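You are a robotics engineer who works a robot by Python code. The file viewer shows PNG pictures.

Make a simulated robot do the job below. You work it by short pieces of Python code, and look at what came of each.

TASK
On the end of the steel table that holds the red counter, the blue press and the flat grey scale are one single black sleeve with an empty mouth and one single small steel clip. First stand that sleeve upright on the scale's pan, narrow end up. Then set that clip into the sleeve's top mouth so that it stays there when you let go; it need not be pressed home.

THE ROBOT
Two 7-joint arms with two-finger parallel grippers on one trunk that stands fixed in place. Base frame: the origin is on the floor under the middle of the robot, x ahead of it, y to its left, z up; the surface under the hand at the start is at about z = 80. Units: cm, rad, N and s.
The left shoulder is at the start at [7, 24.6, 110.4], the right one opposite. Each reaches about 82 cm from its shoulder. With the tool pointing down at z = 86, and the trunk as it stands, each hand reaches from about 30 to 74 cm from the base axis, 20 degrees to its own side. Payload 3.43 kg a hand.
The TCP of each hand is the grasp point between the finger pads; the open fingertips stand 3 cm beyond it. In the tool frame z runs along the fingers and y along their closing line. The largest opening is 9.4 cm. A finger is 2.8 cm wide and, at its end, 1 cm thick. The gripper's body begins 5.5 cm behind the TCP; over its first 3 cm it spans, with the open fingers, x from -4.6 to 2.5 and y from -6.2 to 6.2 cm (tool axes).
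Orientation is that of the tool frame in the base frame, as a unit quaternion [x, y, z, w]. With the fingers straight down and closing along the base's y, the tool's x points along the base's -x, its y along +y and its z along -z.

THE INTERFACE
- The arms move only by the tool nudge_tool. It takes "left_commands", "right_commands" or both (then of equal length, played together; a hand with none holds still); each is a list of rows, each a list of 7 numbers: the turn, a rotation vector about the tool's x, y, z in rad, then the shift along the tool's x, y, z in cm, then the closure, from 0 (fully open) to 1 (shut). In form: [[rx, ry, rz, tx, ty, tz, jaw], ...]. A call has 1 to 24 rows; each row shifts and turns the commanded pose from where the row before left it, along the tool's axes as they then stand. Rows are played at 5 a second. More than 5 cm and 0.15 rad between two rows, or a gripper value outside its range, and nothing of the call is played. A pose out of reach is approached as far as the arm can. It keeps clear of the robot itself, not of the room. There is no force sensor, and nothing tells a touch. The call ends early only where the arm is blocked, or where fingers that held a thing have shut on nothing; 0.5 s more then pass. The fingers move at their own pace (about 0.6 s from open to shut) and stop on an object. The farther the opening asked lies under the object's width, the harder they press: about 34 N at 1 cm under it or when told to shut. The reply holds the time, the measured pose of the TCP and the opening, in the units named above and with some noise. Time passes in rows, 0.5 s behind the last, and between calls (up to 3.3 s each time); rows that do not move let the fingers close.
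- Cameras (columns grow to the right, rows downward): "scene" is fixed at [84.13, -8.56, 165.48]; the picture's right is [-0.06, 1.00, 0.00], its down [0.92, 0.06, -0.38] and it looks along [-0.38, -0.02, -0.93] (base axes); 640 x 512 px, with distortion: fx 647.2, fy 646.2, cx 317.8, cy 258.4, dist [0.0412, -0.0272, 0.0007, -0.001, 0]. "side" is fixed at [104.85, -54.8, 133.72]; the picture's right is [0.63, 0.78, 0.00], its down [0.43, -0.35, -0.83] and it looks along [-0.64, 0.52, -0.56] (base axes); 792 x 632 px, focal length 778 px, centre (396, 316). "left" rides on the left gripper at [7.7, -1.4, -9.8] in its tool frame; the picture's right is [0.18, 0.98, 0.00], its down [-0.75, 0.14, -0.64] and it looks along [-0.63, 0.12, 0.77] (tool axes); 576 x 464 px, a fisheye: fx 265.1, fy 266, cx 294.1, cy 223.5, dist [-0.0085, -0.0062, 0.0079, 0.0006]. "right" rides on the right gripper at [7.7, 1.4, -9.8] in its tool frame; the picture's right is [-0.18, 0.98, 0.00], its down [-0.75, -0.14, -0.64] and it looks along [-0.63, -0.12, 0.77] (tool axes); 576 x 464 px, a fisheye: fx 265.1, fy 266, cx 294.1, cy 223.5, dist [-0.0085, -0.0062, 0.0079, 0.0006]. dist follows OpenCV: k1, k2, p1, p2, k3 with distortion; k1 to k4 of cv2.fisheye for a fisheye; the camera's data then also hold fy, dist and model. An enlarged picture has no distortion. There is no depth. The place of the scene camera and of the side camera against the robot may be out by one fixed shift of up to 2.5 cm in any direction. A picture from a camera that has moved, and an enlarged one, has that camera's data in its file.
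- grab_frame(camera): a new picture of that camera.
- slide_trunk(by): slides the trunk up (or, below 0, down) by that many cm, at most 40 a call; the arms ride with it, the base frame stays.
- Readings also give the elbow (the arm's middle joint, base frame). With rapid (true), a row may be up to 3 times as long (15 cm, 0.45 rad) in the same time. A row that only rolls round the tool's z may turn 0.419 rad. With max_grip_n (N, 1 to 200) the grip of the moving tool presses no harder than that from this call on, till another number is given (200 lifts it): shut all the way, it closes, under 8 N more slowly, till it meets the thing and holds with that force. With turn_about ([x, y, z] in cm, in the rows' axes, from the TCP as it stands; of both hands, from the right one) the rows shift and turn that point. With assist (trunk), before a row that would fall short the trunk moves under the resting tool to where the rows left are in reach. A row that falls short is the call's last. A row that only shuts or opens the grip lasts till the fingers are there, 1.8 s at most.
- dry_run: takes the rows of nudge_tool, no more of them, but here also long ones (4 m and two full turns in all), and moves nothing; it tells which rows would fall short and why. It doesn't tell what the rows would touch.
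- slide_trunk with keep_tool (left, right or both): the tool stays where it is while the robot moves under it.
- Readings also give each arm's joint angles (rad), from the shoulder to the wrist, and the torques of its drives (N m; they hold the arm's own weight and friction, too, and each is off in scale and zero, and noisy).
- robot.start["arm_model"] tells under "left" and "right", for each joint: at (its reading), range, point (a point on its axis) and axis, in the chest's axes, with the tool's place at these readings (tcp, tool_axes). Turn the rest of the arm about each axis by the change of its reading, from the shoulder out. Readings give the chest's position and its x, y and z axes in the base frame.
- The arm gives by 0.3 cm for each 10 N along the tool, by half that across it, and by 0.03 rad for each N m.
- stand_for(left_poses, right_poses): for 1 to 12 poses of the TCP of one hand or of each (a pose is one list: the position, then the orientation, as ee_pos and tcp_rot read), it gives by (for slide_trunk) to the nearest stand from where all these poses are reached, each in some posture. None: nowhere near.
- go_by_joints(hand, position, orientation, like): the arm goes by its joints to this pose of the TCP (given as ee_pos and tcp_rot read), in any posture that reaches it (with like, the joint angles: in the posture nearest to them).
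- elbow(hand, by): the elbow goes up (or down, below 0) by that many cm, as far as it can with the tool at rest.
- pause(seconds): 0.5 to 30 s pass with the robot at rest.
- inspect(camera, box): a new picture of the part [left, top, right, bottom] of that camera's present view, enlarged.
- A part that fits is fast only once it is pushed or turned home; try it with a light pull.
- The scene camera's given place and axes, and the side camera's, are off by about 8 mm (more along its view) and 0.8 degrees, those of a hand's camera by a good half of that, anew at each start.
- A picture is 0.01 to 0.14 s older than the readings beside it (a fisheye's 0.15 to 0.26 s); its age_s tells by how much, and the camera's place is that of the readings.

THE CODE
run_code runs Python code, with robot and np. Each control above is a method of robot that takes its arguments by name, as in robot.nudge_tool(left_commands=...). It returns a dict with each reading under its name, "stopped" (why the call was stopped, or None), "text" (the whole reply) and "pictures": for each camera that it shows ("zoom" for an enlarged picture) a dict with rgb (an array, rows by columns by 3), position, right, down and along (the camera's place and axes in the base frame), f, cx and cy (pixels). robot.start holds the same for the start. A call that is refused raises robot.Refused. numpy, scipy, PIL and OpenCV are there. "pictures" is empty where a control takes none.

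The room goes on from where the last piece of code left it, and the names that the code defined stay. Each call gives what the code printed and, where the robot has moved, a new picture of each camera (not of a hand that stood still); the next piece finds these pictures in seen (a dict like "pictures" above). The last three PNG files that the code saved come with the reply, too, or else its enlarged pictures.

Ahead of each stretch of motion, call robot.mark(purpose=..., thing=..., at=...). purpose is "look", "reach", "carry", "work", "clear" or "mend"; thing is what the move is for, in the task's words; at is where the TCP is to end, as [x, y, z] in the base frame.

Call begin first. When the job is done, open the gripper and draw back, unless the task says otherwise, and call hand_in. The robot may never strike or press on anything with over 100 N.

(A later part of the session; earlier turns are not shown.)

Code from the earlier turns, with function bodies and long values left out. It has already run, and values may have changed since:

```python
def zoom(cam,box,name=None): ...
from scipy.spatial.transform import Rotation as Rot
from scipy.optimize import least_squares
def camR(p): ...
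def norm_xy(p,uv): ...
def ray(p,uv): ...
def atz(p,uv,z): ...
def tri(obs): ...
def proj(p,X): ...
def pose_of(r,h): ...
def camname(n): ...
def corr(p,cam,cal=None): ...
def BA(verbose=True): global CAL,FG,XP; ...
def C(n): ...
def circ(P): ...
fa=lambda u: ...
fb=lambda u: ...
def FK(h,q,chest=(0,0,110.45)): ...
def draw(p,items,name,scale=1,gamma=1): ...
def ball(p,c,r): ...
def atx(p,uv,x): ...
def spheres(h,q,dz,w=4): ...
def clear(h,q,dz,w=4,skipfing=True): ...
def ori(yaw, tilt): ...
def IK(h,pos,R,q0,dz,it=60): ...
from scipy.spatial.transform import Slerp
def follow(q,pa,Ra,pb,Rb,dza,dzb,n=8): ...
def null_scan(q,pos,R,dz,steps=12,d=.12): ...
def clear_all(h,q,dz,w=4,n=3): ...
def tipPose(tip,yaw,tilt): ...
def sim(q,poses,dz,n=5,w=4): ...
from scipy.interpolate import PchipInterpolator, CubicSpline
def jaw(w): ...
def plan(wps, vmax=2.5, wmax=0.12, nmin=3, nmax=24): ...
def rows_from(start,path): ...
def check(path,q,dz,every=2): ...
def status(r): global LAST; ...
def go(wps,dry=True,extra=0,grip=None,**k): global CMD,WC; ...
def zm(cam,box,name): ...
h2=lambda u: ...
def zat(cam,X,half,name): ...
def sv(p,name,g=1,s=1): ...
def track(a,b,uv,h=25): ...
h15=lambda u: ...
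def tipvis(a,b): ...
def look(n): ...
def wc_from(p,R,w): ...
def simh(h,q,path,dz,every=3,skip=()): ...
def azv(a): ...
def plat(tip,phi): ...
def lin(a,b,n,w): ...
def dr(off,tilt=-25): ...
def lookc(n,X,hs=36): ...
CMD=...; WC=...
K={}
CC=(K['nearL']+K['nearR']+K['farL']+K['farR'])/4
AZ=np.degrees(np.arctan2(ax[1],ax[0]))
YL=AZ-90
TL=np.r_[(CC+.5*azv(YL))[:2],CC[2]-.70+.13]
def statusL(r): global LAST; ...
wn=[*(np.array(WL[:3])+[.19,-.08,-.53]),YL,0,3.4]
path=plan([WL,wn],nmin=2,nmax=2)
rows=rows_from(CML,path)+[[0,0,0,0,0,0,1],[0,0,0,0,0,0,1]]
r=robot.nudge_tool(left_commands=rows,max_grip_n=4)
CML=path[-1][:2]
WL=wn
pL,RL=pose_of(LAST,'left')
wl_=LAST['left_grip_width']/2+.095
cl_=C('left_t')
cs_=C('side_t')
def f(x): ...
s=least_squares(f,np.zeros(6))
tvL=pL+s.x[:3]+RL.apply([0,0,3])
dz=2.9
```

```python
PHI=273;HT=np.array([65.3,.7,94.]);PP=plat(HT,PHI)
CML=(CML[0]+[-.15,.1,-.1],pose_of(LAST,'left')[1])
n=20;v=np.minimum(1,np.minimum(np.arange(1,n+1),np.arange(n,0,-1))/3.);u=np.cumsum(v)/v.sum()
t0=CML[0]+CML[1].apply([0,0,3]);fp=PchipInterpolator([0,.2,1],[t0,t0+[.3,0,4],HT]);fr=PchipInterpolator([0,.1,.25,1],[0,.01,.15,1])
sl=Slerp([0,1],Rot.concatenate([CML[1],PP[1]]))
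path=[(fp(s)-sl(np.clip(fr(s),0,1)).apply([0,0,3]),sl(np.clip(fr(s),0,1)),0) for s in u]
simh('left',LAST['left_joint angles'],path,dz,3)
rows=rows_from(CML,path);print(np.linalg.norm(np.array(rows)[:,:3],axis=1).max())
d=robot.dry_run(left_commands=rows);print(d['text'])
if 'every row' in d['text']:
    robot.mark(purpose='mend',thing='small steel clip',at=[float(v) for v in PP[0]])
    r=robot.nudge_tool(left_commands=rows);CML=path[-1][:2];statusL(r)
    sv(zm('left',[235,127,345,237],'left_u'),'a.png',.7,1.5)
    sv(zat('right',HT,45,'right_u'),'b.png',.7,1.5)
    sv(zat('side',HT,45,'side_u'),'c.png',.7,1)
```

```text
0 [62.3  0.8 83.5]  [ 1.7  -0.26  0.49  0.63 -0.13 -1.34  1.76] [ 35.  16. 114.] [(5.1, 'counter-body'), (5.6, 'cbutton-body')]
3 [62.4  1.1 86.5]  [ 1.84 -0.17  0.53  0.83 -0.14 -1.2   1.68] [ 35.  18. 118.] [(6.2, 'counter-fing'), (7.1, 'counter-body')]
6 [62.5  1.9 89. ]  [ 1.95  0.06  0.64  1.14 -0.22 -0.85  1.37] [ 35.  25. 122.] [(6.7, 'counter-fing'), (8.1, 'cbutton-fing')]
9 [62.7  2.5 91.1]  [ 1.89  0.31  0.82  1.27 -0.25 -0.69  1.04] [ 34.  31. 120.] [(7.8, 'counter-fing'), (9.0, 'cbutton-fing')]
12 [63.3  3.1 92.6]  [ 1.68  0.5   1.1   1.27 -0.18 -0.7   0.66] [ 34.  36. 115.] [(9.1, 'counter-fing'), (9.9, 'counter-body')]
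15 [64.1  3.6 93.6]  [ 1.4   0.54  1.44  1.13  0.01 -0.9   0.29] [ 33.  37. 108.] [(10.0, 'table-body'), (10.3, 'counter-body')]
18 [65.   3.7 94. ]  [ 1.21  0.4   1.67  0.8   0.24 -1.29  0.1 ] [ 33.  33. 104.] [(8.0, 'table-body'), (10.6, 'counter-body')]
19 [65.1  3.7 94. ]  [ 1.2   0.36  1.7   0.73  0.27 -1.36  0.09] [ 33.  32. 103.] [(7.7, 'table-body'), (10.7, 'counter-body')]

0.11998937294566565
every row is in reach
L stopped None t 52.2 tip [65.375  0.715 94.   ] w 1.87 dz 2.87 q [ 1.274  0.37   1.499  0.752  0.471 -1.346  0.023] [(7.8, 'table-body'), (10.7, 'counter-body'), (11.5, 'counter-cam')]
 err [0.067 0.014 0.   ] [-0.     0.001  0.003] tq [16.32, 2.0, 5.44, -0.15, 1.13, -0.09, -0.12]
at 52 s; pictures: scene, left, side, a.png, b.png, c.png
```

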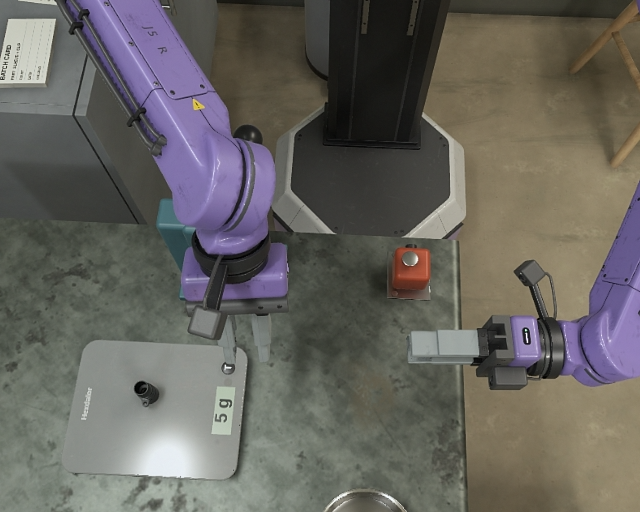

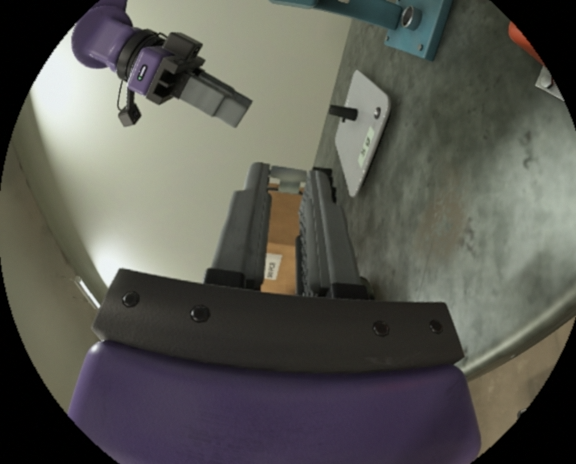

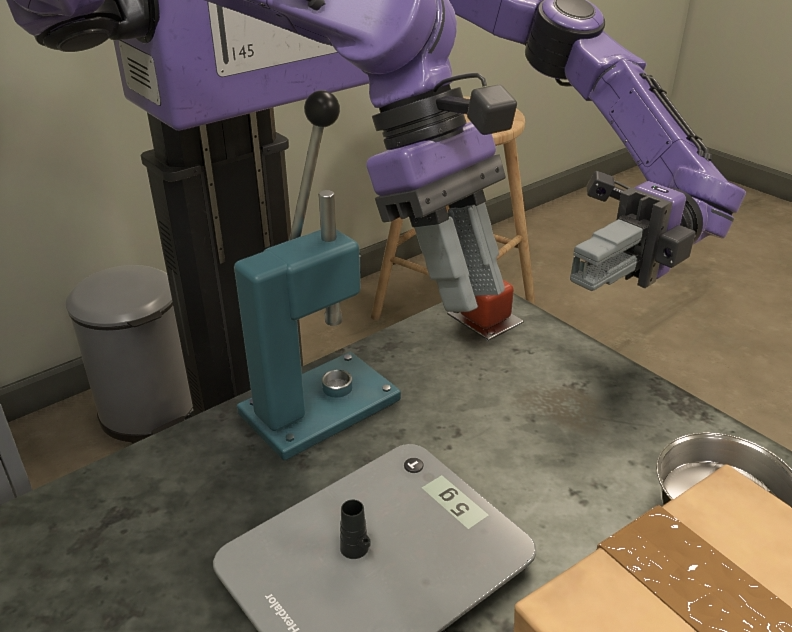

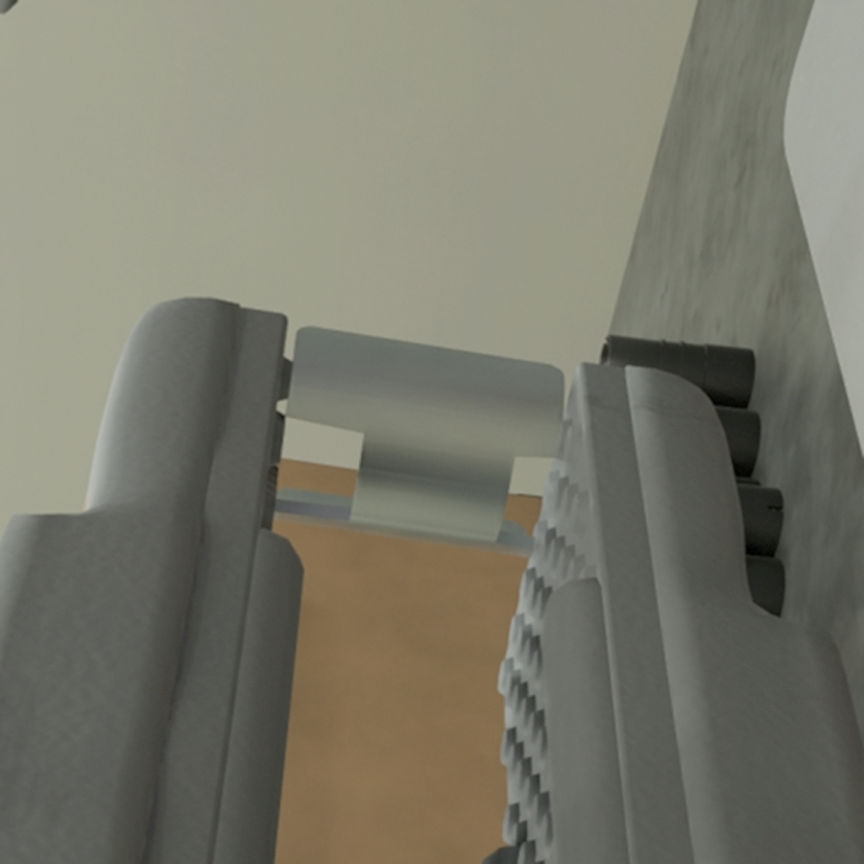

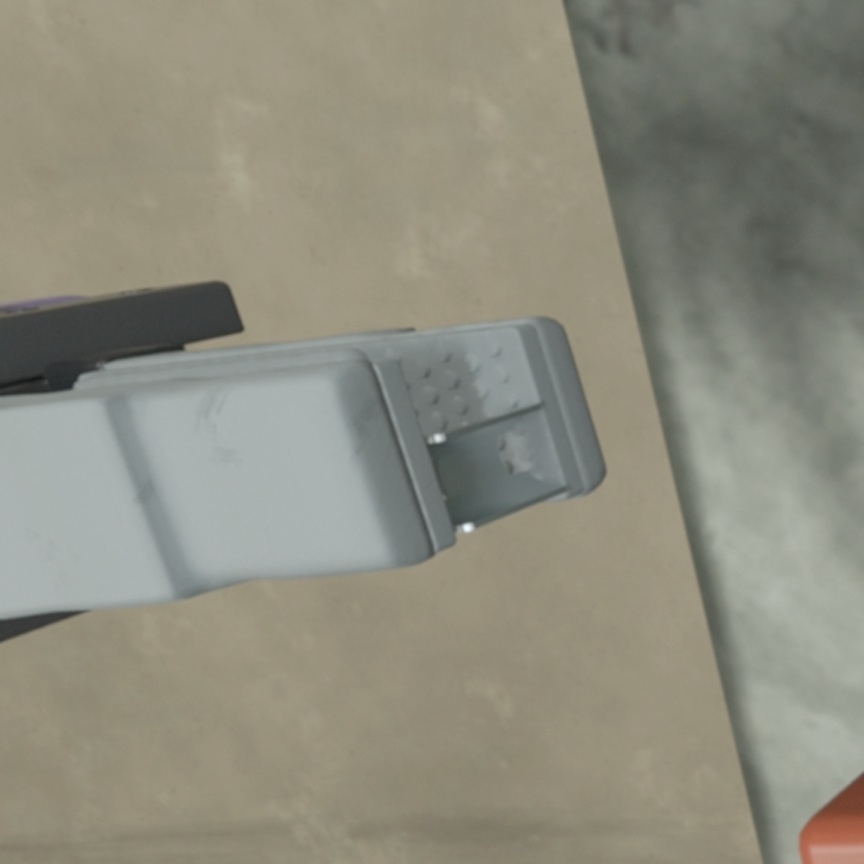

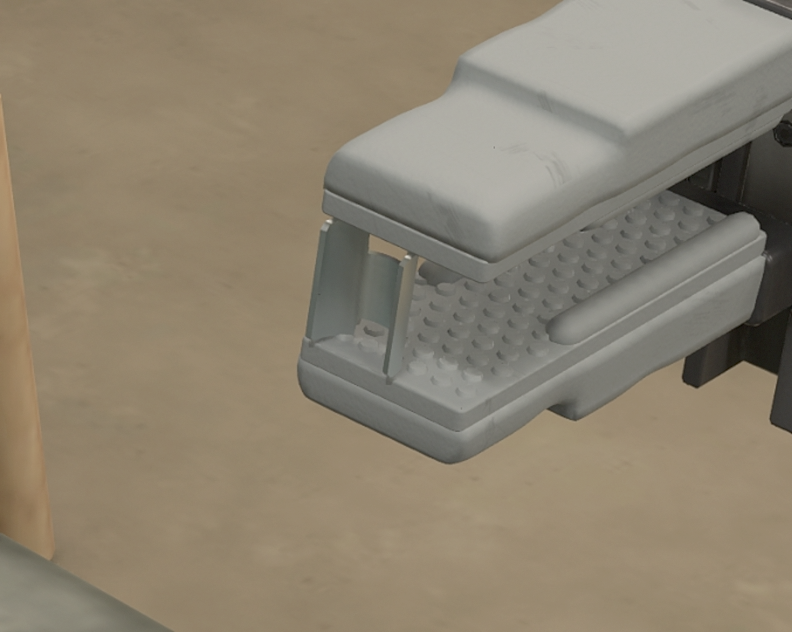

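```python
gc=HT+[0,0,-4.7+1.88-.85]-.27*azv(PHI)+.44*azv(PHI-90);RG=ori(PHI-90,-25);gt=gc-RG.apply([.5,0,0]);print(gc,gt)
CMD=(CMD[0]+[.06,.09,-.12],pose_of(LAST,'right')[1]);WC[:3]=list(CMD[0]+CMD[1].apply([0,0,3]))
wps=[[66.3,-10,98,185,-25,2.3],[64.8,-4,95.5,PHI-90,-25,2.3]]
path=plan([WC]+wps,nmin=16,nmax=16)
simh('right',LAST['right_joint angles'],path,dz,2)
rr=rows_from(CMD,path);lr=[[0,0,0,0,0,0,jaw(w)] for w in np.linspace(2.2,9.4,16)]
d=robot.dry_run(left_commands=lr,right_commands=rr);print(d['text'])
qq=np.array(LAST['right_joint angles']);m=9
for p_,R_,w_ in path:
    qq,e,P=IK('right',p_,R_,qq,dz);m=min(m,clear('right',qq,dz,2.4)[0])
if m>2.5 and 'every row' in d['text']:
    robot.mark(purpose='mend',thing='small steel clip',at=[float(v) for v in tipPose(gt,PHI-90,-25)[0]])
    r=robot.nudge_tool(left_commands=lr,right_commands=rr);CMD=path[-1][:2];WC=list(wps[-1]);status(r);statusL(r)
    sv(zat('left',gc,55,'left_v'),'a.png',.7,1.5)
    sv(zat('scene',gc+[0,-1.5,2],42,'scene_v'),'b.png',.7,2)
    sv(zat('side',gc+[0,-1.5,2],55,'side_v'),'c.png',.7,1.5)
```

```text
[64.846  0.947 90.33 ] [64.394  0.923 90.119]
0 [ 66.7 -16.7 101.6]  [2.13 0.45 0.87 1.35 1.6  1.1  0.36] [ 31. -35. 126.] [(5.7, 'ball-fore'), (6.8, 'rod-fore')]
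2 [ 66.3 -15.1 101.5]  [2.13 0.42 0.87 1.36 1.6  1.1  0.4 ] [ 31. -34. 126.] [(5.2, 'ball-fore'), (6.3, 'rod-fore')]
4 [ 65.8 -13.2 101.3]  [2.13 0.38 0.88 1.37 1.59 1.1  0.45] [ 32. -33. 126.] [(4.8, 'ball-fore'), (5.9, 'rod-fore')]
6 [ 65.3 -11.3 100.9]  [2.12 0.34 0.88 1.37 1.58 1.1  0.5 ] [ 32. -32. 126.] [(4.5, 'ball-fore'), (5.6, 'rod-fore')]
8 [ 64.9  -9.4 100.6]  [2.12 0.3  0.89 1.37 1.57 1.1  0.55] [ 32. -31. 126.] [(4.4, 'ball-fore'), (5.5, 'rod-fore')]
10 [ 64.4  -7.6 100. ]  [2.11 0.26 0.89 1.37 1.57 1.1  0.61] [ 32. -30. 126.] [(4.4, 'ball-fore'), (5.4, 'rod-fore')]
12 [64.  -5.8 99.2]  [2.09 0.22 0.9  1.36 1.56 1.09 0.66] [ 33. -29. 126.] [(4.3, 'ball-fore'), (5.3, 'rod-fore')]
14 [63.6 -4.4 98.4]  [2.08 0.18 0.9  1.35 1.55 1.09 0.71] [ 33. -28. 126.] [(4.3, 'ball-fore'), (5.4, 'rod-fore')]
15 [63.5 -4.1 98.2]  [2.08 0.17 0.9  1.34 1.55 1.09 0.72] [ 33. -27. 126.] [(4.3, 'ball-fore'), (5.4, 'rod-fore')]

every row is in reach
stopped None t 56.1 tcp [63.62 -4.02 98.13] tip [64.89  -3.969 95.412] w 2.35 dz 2.87
 q [2.072 0.175 0.908 1.344 1.531 1.101 0.714] elbow [33.17, -27.31, 125.51] [(4.3, 'ball-fore'), (5.3, 'rod-fore'), (10.5, 'head-body')]
 err [ 0.086  0.046 -0.089] [-0.005 -0.001 -0.   ] fk err [-0.122  0.032  0.078] tq [16.52, 0.82, 7.68, -6.31, -0.48, -0.26, 0.04]
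L stopped None t 56.1 tip [65.385  0.715 94.03 ] w 9.4 dz 2.87 q [ 1.276  0.368  1.496  0.749  0.475 -1.349  0.026] [(7.9, 'table-body'), (7.9, 'table-fing'), (10.1, 'counter-fing')]
 err [0.077 0.014 0.03 ] [-0.     0.004  0.003] tq [16.44, 2.1, 5.49, 0.06, 1.08, -0.06, -0.04]
at 56 s; pictures: scene, right, left, side, a.png, b.png, c.png
```

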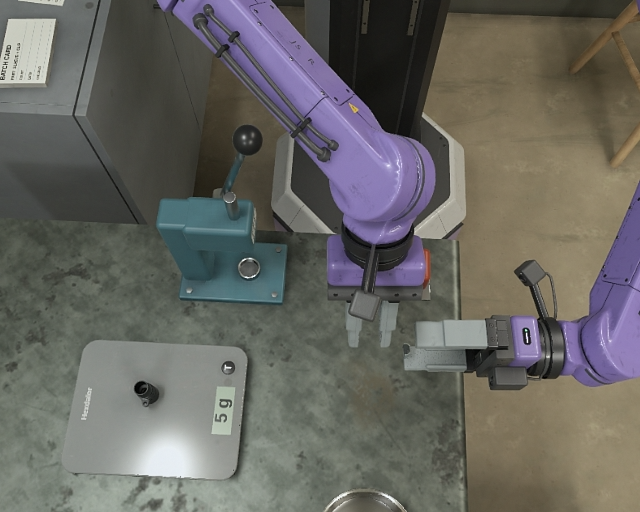

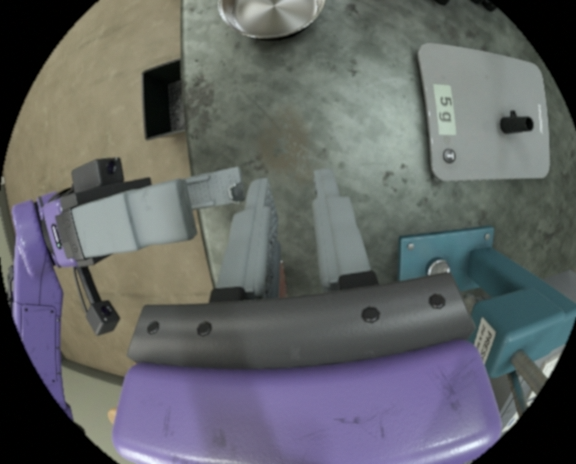

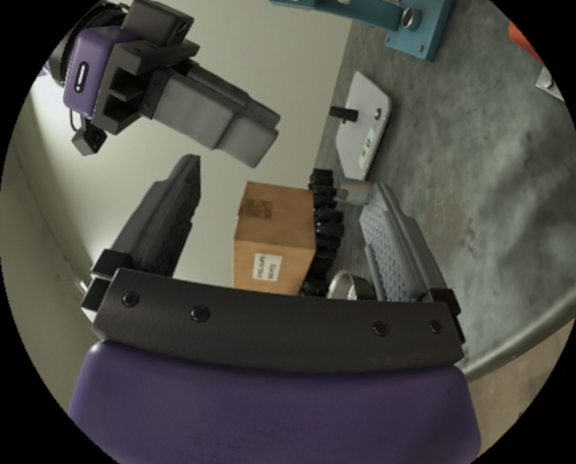

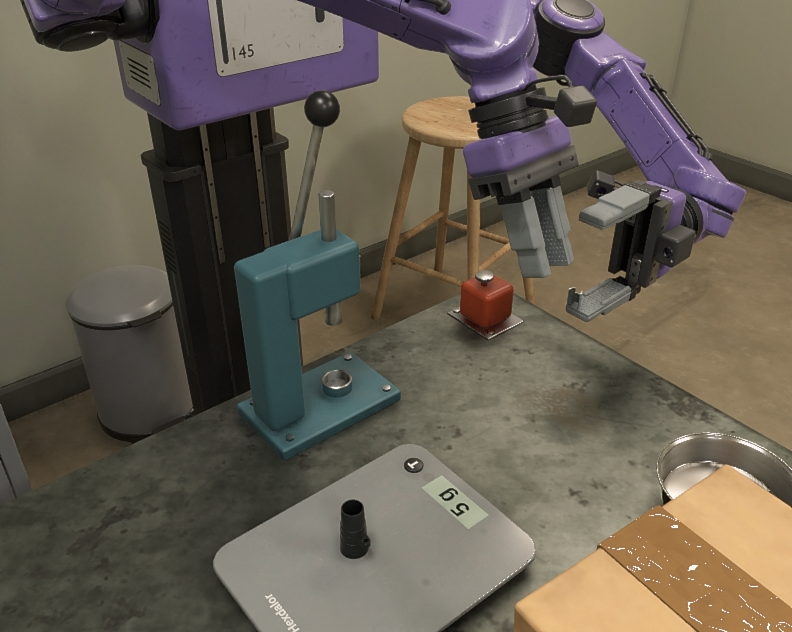

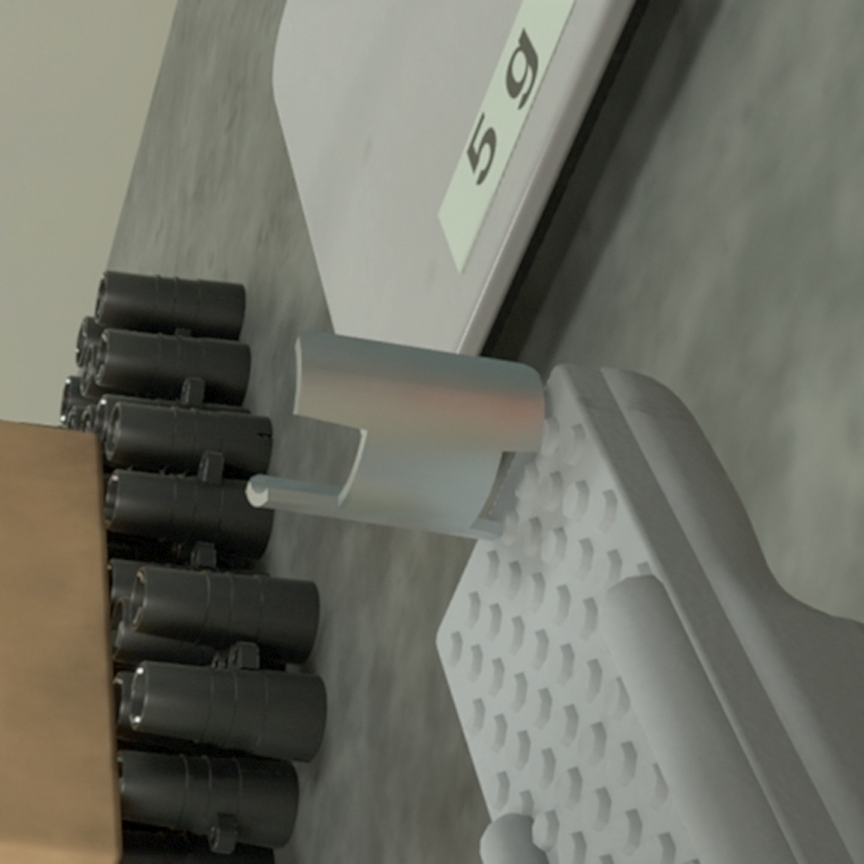

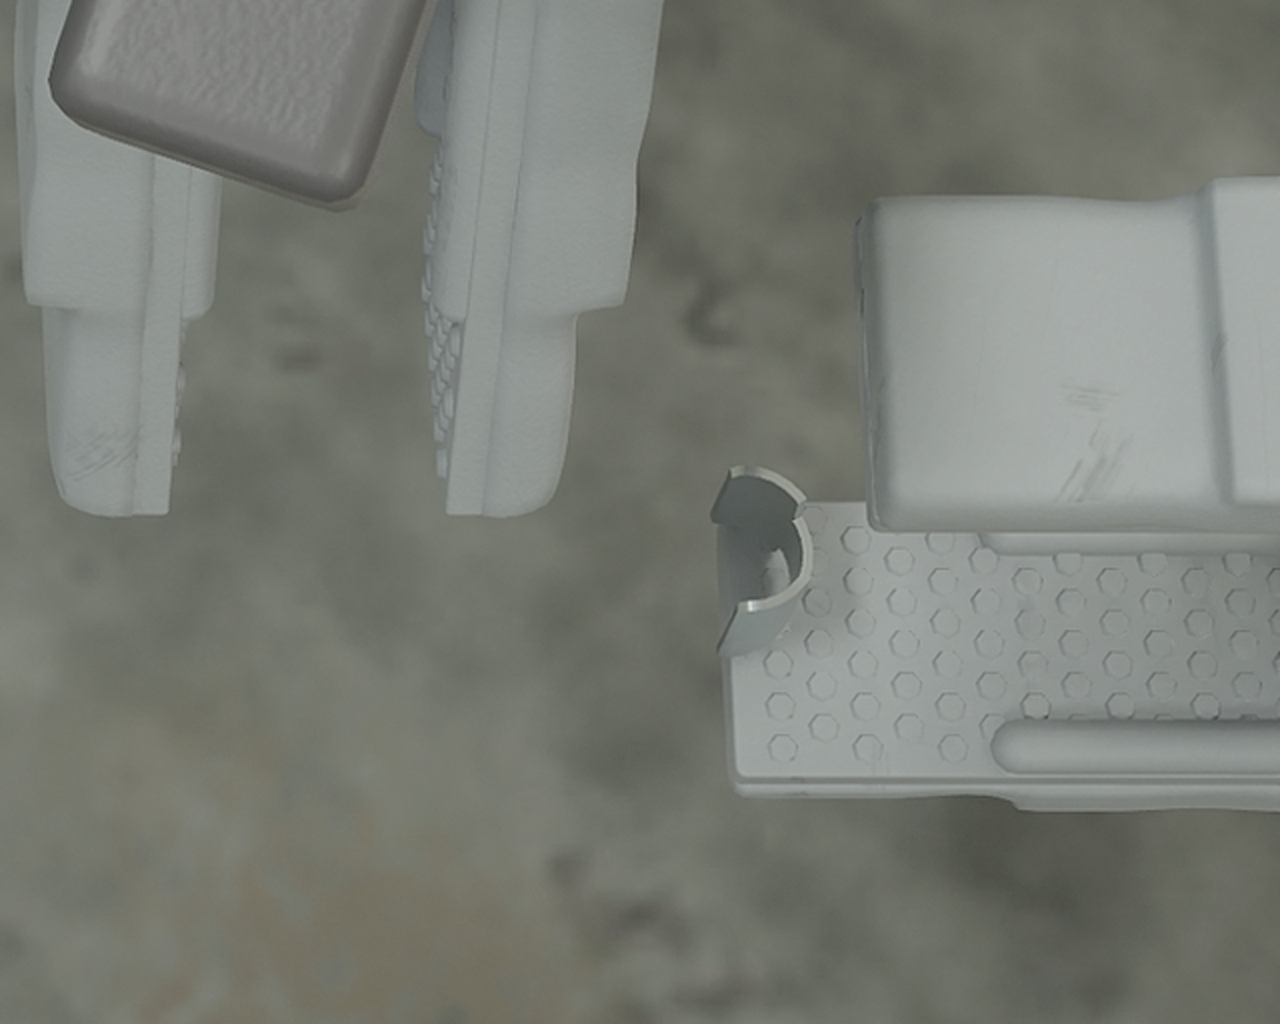

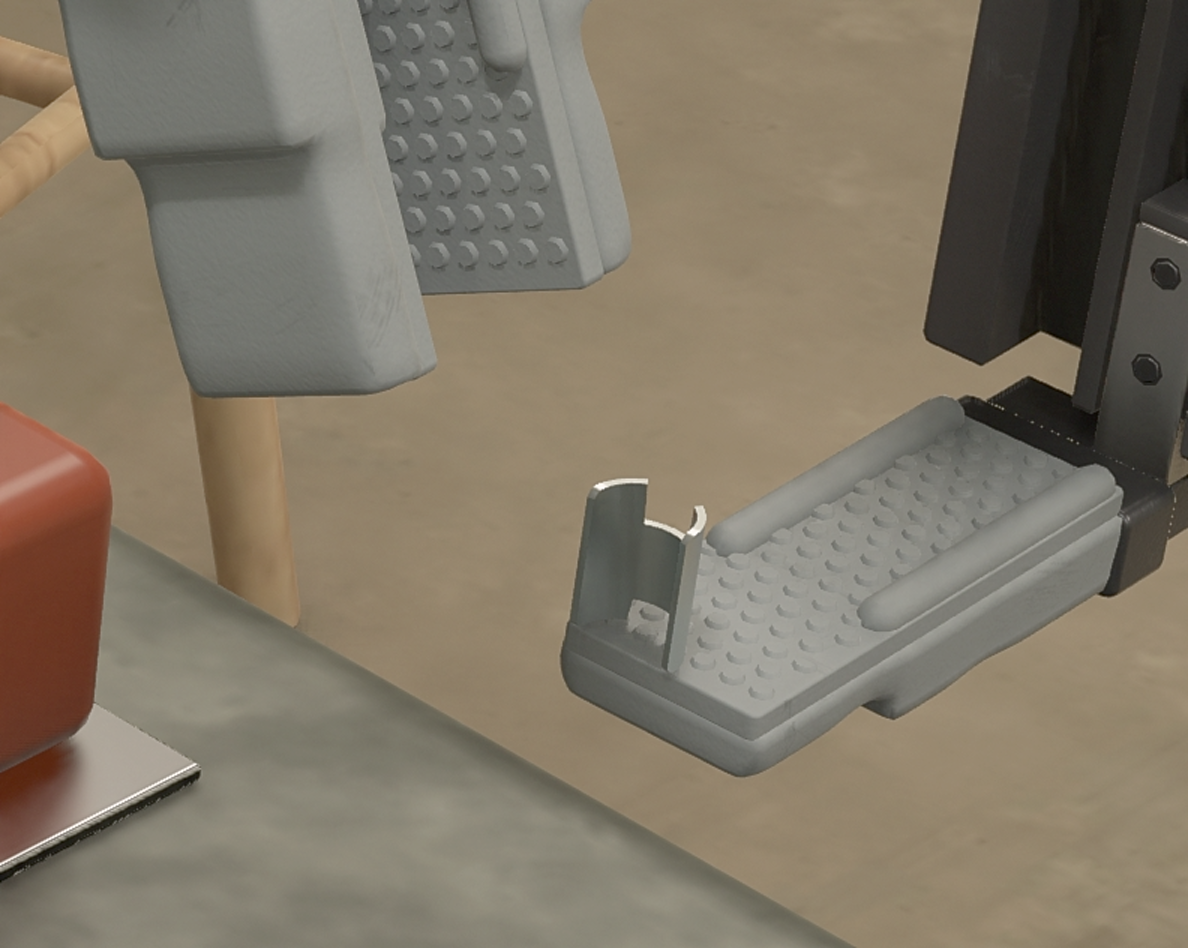

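```python
a,b=C('scene_v'),C('side_v');V={}
for n,u,v in [('e1',(733,472),(594,490)),('e2',(746,607),(691,536)),('n1',(806,499),(648,479)),('n2',(810,577),(704,507)),('b1',(711,519),(573,623)),('b2',(719,650),(670,672)),('g1',(168,514),(437,365)),('g2',(446,514),(585,288)),('pad',(739,779),(752,719))]:
    t=tri([(a,h2(u)),(b,h15(v))]);V[n]=t[0];print(n,t)
Rn=pose_of(LAST,'right')[1];tv=(V['g1']+V['g2'])/2-Rn.apply([1.33,0,0]);print('tip vision',tv,tv-np.array(WC[:3]))
ztop=(V['n1'][2]+V['n2'][2])/2
cc=circ([atz(a,h2(u),ztop) for u in [(742,466),(765,470),(790,483),(806,499),(811,576),(798,596),(778,607),(755,612)]]);print(cc,ztop)
ch=V['e2']-V['e1'];print('chord az',np.degrees(np.arctan2(ch[1],ch[0])),np.degrees(np.arctan2(*(V['b2']-V['b1'])[[1,0]])))
GC=np.r_[cc[0],ztop-.9]-.31*azv(PHI);GT=GC-RG.apply([.45,0,0]);print('GC',GC,'GT',GT,'move',GT-tv)
def boxpts(lo,hi,st=.4):
    g=np.stack(np.meshgrid(*[np.linspace(l,h,max(2,int((h-l)/st)+1)) for l,h in zip(lo,hi)]),-1).reshape(-1,3)
    return g[((g==lo)|(g==hi)).any(1)]
def gboxes(w,sg):
    B={'rail':([-2.5,-5.6,-8.5],[2.5,5.6,-5.5]),'house':([-2.8,-5.4,-11.8],[2.8,5.4,-8]),'fbox':([-4.7,-1.8,-10],[-2.4,1.8,-5.5]),'cam':([6.2,1.5*sg-1.8,-12.8],[10.4,1.5*sg+1.8,-8.6]),'wrist':([-3.6,-3.6,-16],[3.6,3.6,-11.5])}
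    for s in(1,-1):
        for nm,th,z0,z1 in(('tip',1.05,.4,3.05),('fing',1.5,-6,.5)):
            y=sorted([s*w/2,s*(w/2+th)]);B[nm+str(s)]=([-1.42,y[0],z0],[1.42,y[1],z1])
    return B
pL,RL=pose_of(LAST,'left');pLv=V['pad']-RL.apply([-1.33,4.795,3]);print('left vision off',pLv-pL)
LP={k:pLv+RL.apply(boxpts(*map(np.array,v))) for k,v in gboxes(9.4,-1).items()}
def gap(tip,R,w):
    p=np.array(tip)-R.apply([0,0,3]);o=[]
    for k,P in LP.items():
        Q=R.inv().apply(P-p)
        for k2,(lo,hi) in gboxes(w,1).items(): o.append((round(float(np.linalg.norm(np.maximum(0,np.maximum(lo-Q,Q-hi)),axis=1).min()),2),'L'+k,'R'+k2))
    return sorted(o)[:4]
PRE=GT+[0,0,1.9]+1.3*azv(PHI-90)
for t_ in [tv,tv+[-1.2,1.5,-1],PRE+[-.3,-1,1],PRE,(PRE+GT)/2,GT]: print(t_,gap(t_,RG,2.35))
```

```text
e1 (array([64.115,  0.449, 91.352]), [0.0, 0.0])
e2 (array([65.441,  0.589, 91.319]), [0.01, 0.01])
n1 (array([64.334,  1.156, 91.329]), [0.0, 0.0])
n2 (array([65.112,  1.206, 91.309]), [0.01, 0.01])
b1 (array([64.099,  0.444, 89.491]), [0.0, 0.0])
b2 (array([65.439,  0.553, 89.457]), [0.03, 0.03])
g1 (array([66.063, -5.198, 96.101]), [0.01, 0.01])
g2 (array([65.923, -2.676, 96.056]), [0.02, 0.02])
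pad (array([66.616,  0.742, 89.304]), [0.04, 0.04])
tip vision [64.79  -4.003 95.515] [-0.01  -0.003  0.015]
(array([64.764,  0.575]), np.float64(0.7229682164311826), array([ 0.003, -0.002, -0.002,  0.002, -0.01 ,  0.013,  0.001, -0.005])) 91.31920675683202
chord az 6.058424024488288 4.652981420451274
GC [64.748  0.885 90.419] GT [64.341  0.864 90.229] move [-0.449  4.867 -5.286]
left vision off [-0.077 -0.046  0.075]
[64.79  -4.003 95.515] [(1.91, 'Ltip-1', 'Rfing-1'), (2.38, 'Ltip-1', 'Rtip-1'), (4.18, 'Lfing-1', 'Rrail'), (4.29, 'Ltip-1', 'Rrail')]
[63.59  -2.503 94.515] [(0.9, 'Ltip-1', 'Rfing-1'), (1.59, 'Ltip-1', 'Rtip-1'), (3.01, 'Lfing-1', 'Rfing-1'), (3.47, 'Lfing-1', 'Rrail')]
[62.743 -0.205 93.129] [(2.07, 'Ltip-1', 'Rfing-1'), (2.14, 'Lfing-1', 'Rfing-1'), (2.79, 'Ltip-1', 'Rfing1'), (2.91, 'Ltip-1', 'Rtip-1')]
[63.043  0.795 92.129] [(2.17, 'Lfing-1', 'Rfing-1'), (2.17, 'Ltip-1', 'Rfing-1'), (2.25, 'Lfing-1', 'Rrail'), (2.35, 'Ltip-1', 'Rfing1')]
[63.692  0.83  91.179] [(1.53, 'Lfing-1', 'Rrail'), (1.53, 'Ltip-1', 'Rrail'), (1.62, 'Lfing1', 'Rtip-1'), (1.62, 'Ltip1', 'Rtip-1')]
[64.341  0.864 90.229] [(0.48, 'Lfing1', 'Rtip-1'), (0.48, 'Ltip1', 'Rtip-1'), (0.88, 'Lfing-1', 'Rrail'), (0.89, 'Ltip-1', 'Rrail')]
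at 56 s; pictures: none, as the robot has not moved
```

```python
YR=184.5;RG=ori(YR,-25);GC=np.r_[cc[0],ztop-.9]-.31*azv(YR+90);GT=GC-RG.apply([.45,0,0])
wps=[[*(tv+[-1.9,1.0,-1.9]),183.5,-25,2.3],[*(GT+[-1.5,-.7,2.3]),YR,-25,2.3],[*(GT+[-.5,-.04,1.2]),YR,-25,2.3]]
path=plan([WC]+wps,vmax=1.0)
g=[gap(p_+R_.apply([0,0,3]),R_,2.35)[0] for p_,R_,w_ in path];print(g)
simh('right',LAST['right_joint angles'],path,dz,2)
def lookh(n):
    sv(zat('left',gc,55,'left_'+n),'a.png',.7,1.5)
    sv(zat('scene',gc+[0,0,.7],30,'scene_'+n),'b.png',.7,2)
    sv(zat('side',gc+[0,0,.7],42,'side_'+n),'c.png',.7,1.5)
if min(g)[0]>1.1:
    r=go(wps,vmax=1.0)
    if r: statusL(r);lookh('w')
```

```text
[(1.86, 'Ltip-1', 'Rfing-1'), (1.76, 'Ltip-1', 'Rfing-1'), (1.87, 'Ltip-1', 'Rfing-1'), (2.05, 'Ltip-1', 'Rfing-1'), (2.03, 'Ltip-1', 'Rfing-1'), (2.08, 'Ltip-1', 'Rfing-1'), (2.14, 'Ltip-1', 'Rfing-1'), (2.24, 'Ltip-1', 'Rfing-1'), (2.16, 'Ltip-1', 'Rfing-1'), (1.7, 'Lfing-1', 'Rrail'), (1.43, 'Ltip-1', 'Rrail')]
0 [63.3 -4.  98. ]  [2.07 0.18 0.91 1.36 1.53 1.09 0.73] [ 33. -28. 126.] [(4.1, 'ball-fore'), (5.2, 'rod-fore')]
2 [62.  -3.6 96.9]  [2.08 0.18 0.9  1.42 1.5  1.07 0.79] [ 33. -28. 126.] [(3.7, 'ball-fore'), (4.8, 'rod-fore')]
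4 [61.6 -2.6 96.1]  [2.07 0.16 0.9  1.42 1.49 1.06 0.82] [ 33. -27. 125.] [(3.6, 'ball-fore'), (4.7, 'rod-fore')]
6 [61.6 -0.8 95.6]  [2.04 0.11 0.91 1.38 1.49 1.06 0.82] [ 34. -26. 125.] [(4.1, 'ball-fore'), (5.2, 'rod-fore')]
8 [61.9  0.4 94.8]  [2.01 0.07 0.91 1.33 1.49 1.06 0.82] [ 34. -24. 124.] [(4.1, 'ball-fore'), (5.2, 'rod-fore')]
10 [62.6  0.7 94.1]  [1.98 0.05 0.91 1.28 1.5  1.06 0.8 ] [ 34. -24. 123.] [(3.7, 'ball-fore'), (4.7, 'rod-fore')]

stopped None t 58.9 tcp [62.67  0.61 94.06] tip [63.933  0.694 91.34 ] w 2.35 dz 2.87
 q [1.984 0.056 0.915 1.281 1.489 1.066 0.805] elbow [34.19, -24.05, 123.33] [(3.7, 'ball-fore'), (4.8, 'rod-fore'), (10.1, 'counter-fing')]
 err [ 0.101 -0.103 -0.088] [-0.005  0.001 -0.002] fk err [-0.11   0.056  0.159] tq [16.3, 1.86, 7.44, -5.74, -0.49, -0.28, 0.05]
L stopped None t 58.9 tip [65.405  0.705 94.01 ] w 9.4 dz 2.87 q [ 1.274  0.368  1.496  0.747  0.475 -1.349  0.026] [(7.7, 'table-fing'), (7.8, 'table-body'), (10.1, 'counter-fing')]
 err [0.097 0.004 0.01 ] [-0.     0.004  0.003] tq [16.71, 1.84, 5.22, 0.12, 1.01, -0.02, -0.08]
at 59 s; pictures: scene, right, side, a.png, b.png, c.png
```

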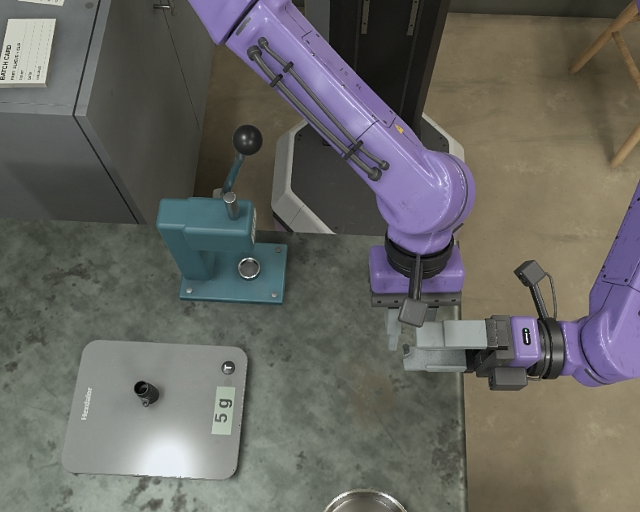

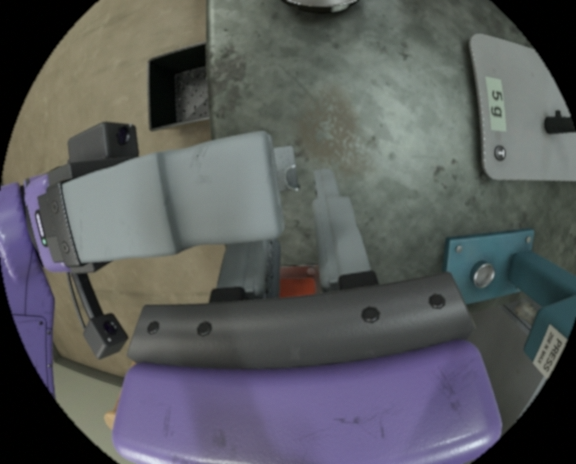

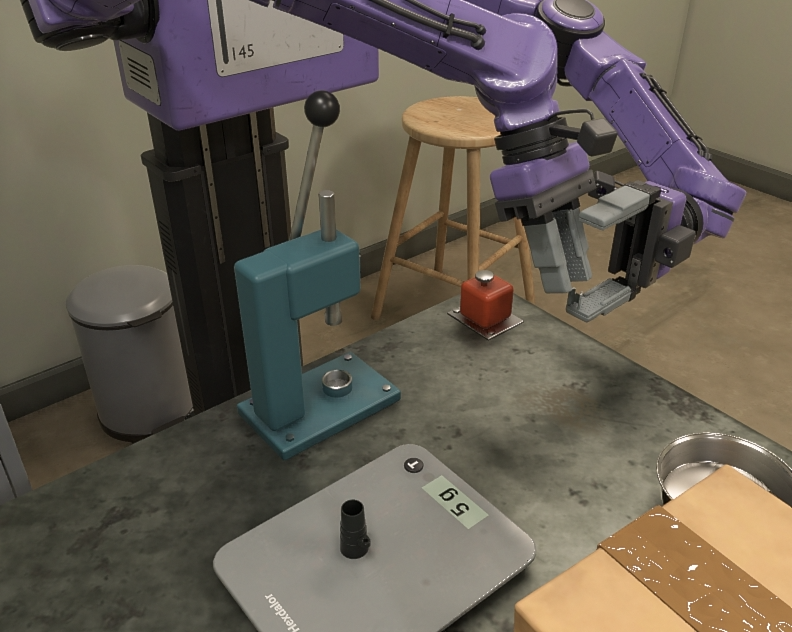

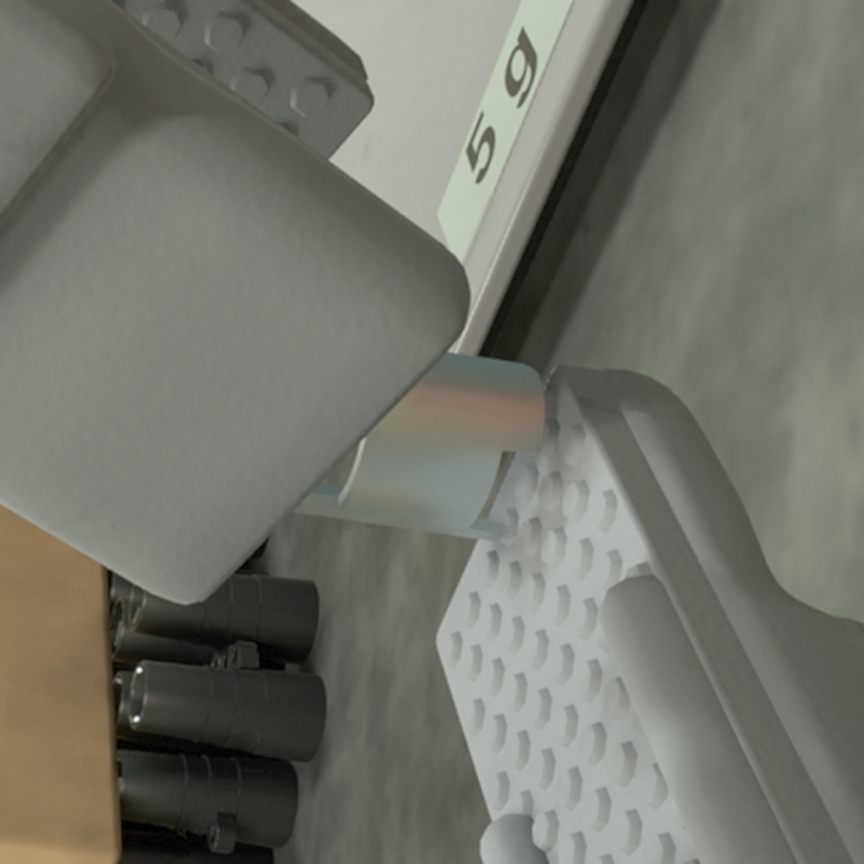

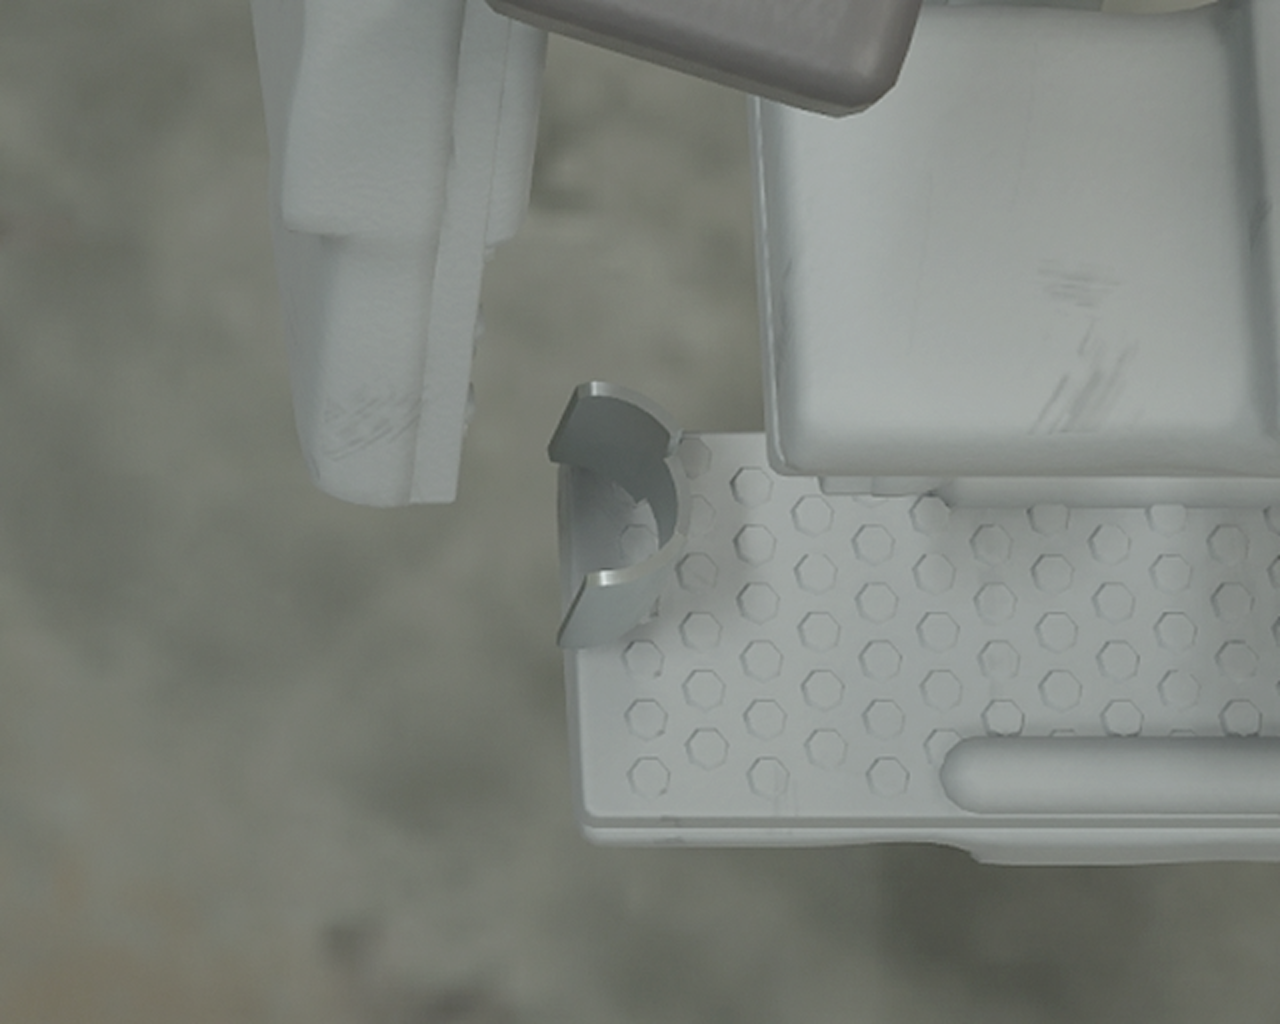

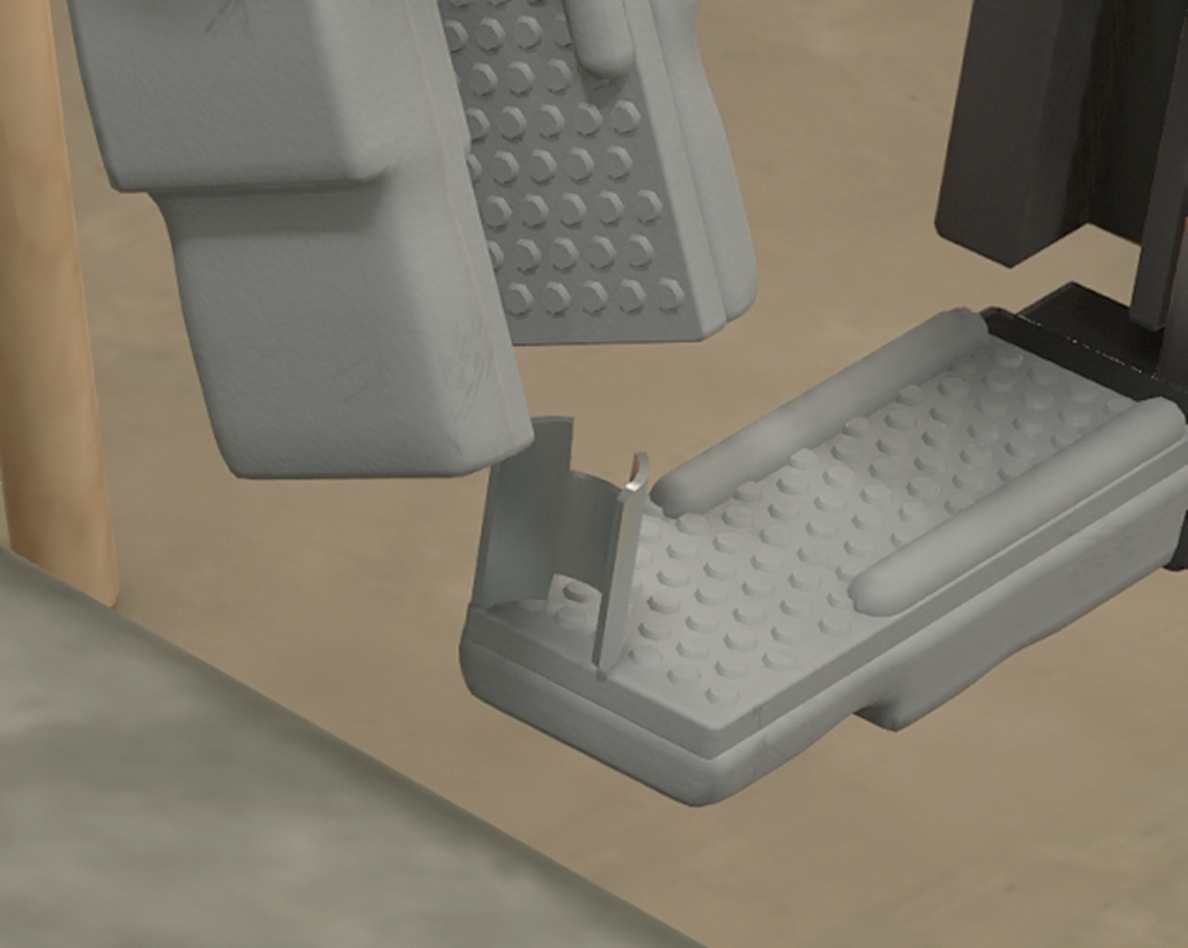

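```python
def tipv1(n,u,v):
    g=tri([(C('scene_'+n),h2(u)),(C('side_'+n),h15(v))]);R=pose_of(LAST,'right')[1]
    t=g[0]-R.apply([1.33,LAST['right_grip_width']/2+.09,0]);print('corner',g,'tip',t);return t
print('clip b2',tri([(C('scene_w'),h2((557,643))),(C('side_w'),h15((604,672)))]),V['b2'])
tv=tipv1('w',(456,502),(535,440));d=GT-tv;print(d)
if np.linalg.norm(d-[.5,.04,-1.2])<.35:
    r=go([[*(np.array(WC[:3])+d),YR,-25,2.3]],nmin=3,nmax=3);lookh('x')
```

```text
clip b2 (array([65.48 ,  0.515, 89.426]), [0.04, 0.04]) [65.439  0.553 89.457]
corner (array([65.163, -0.496, 92.104]), [0.0, 0.0]) tip [63.864  0.67  91.537]
[ 0.469  0.182 -1.308]
stopped None t 60.2 tcp [63.01  0.84 92.88] tip [64.273  0.917 90.16 ] w 2.35 dz 2.87
 q [1.95  0.038 0.908 1.248 1.482 1.051 0.806] elbow [34.34, -23.26, 122.49] [(2.9, 'ball-fore'), (4.0, 'rod-fore'), (9.6, 'table-fing')]
 err [-0.029 -0.055  0.04 ] [-0.006  0.    -0.004] fk err [-0.066  0.063 -0.01 ] tq [16.25, 0.59, 7.46, -6.3, -0.5, -0.32, 0.05]
at 60 s; pictures: scene, right, side, a.png, b.png, c.png
```

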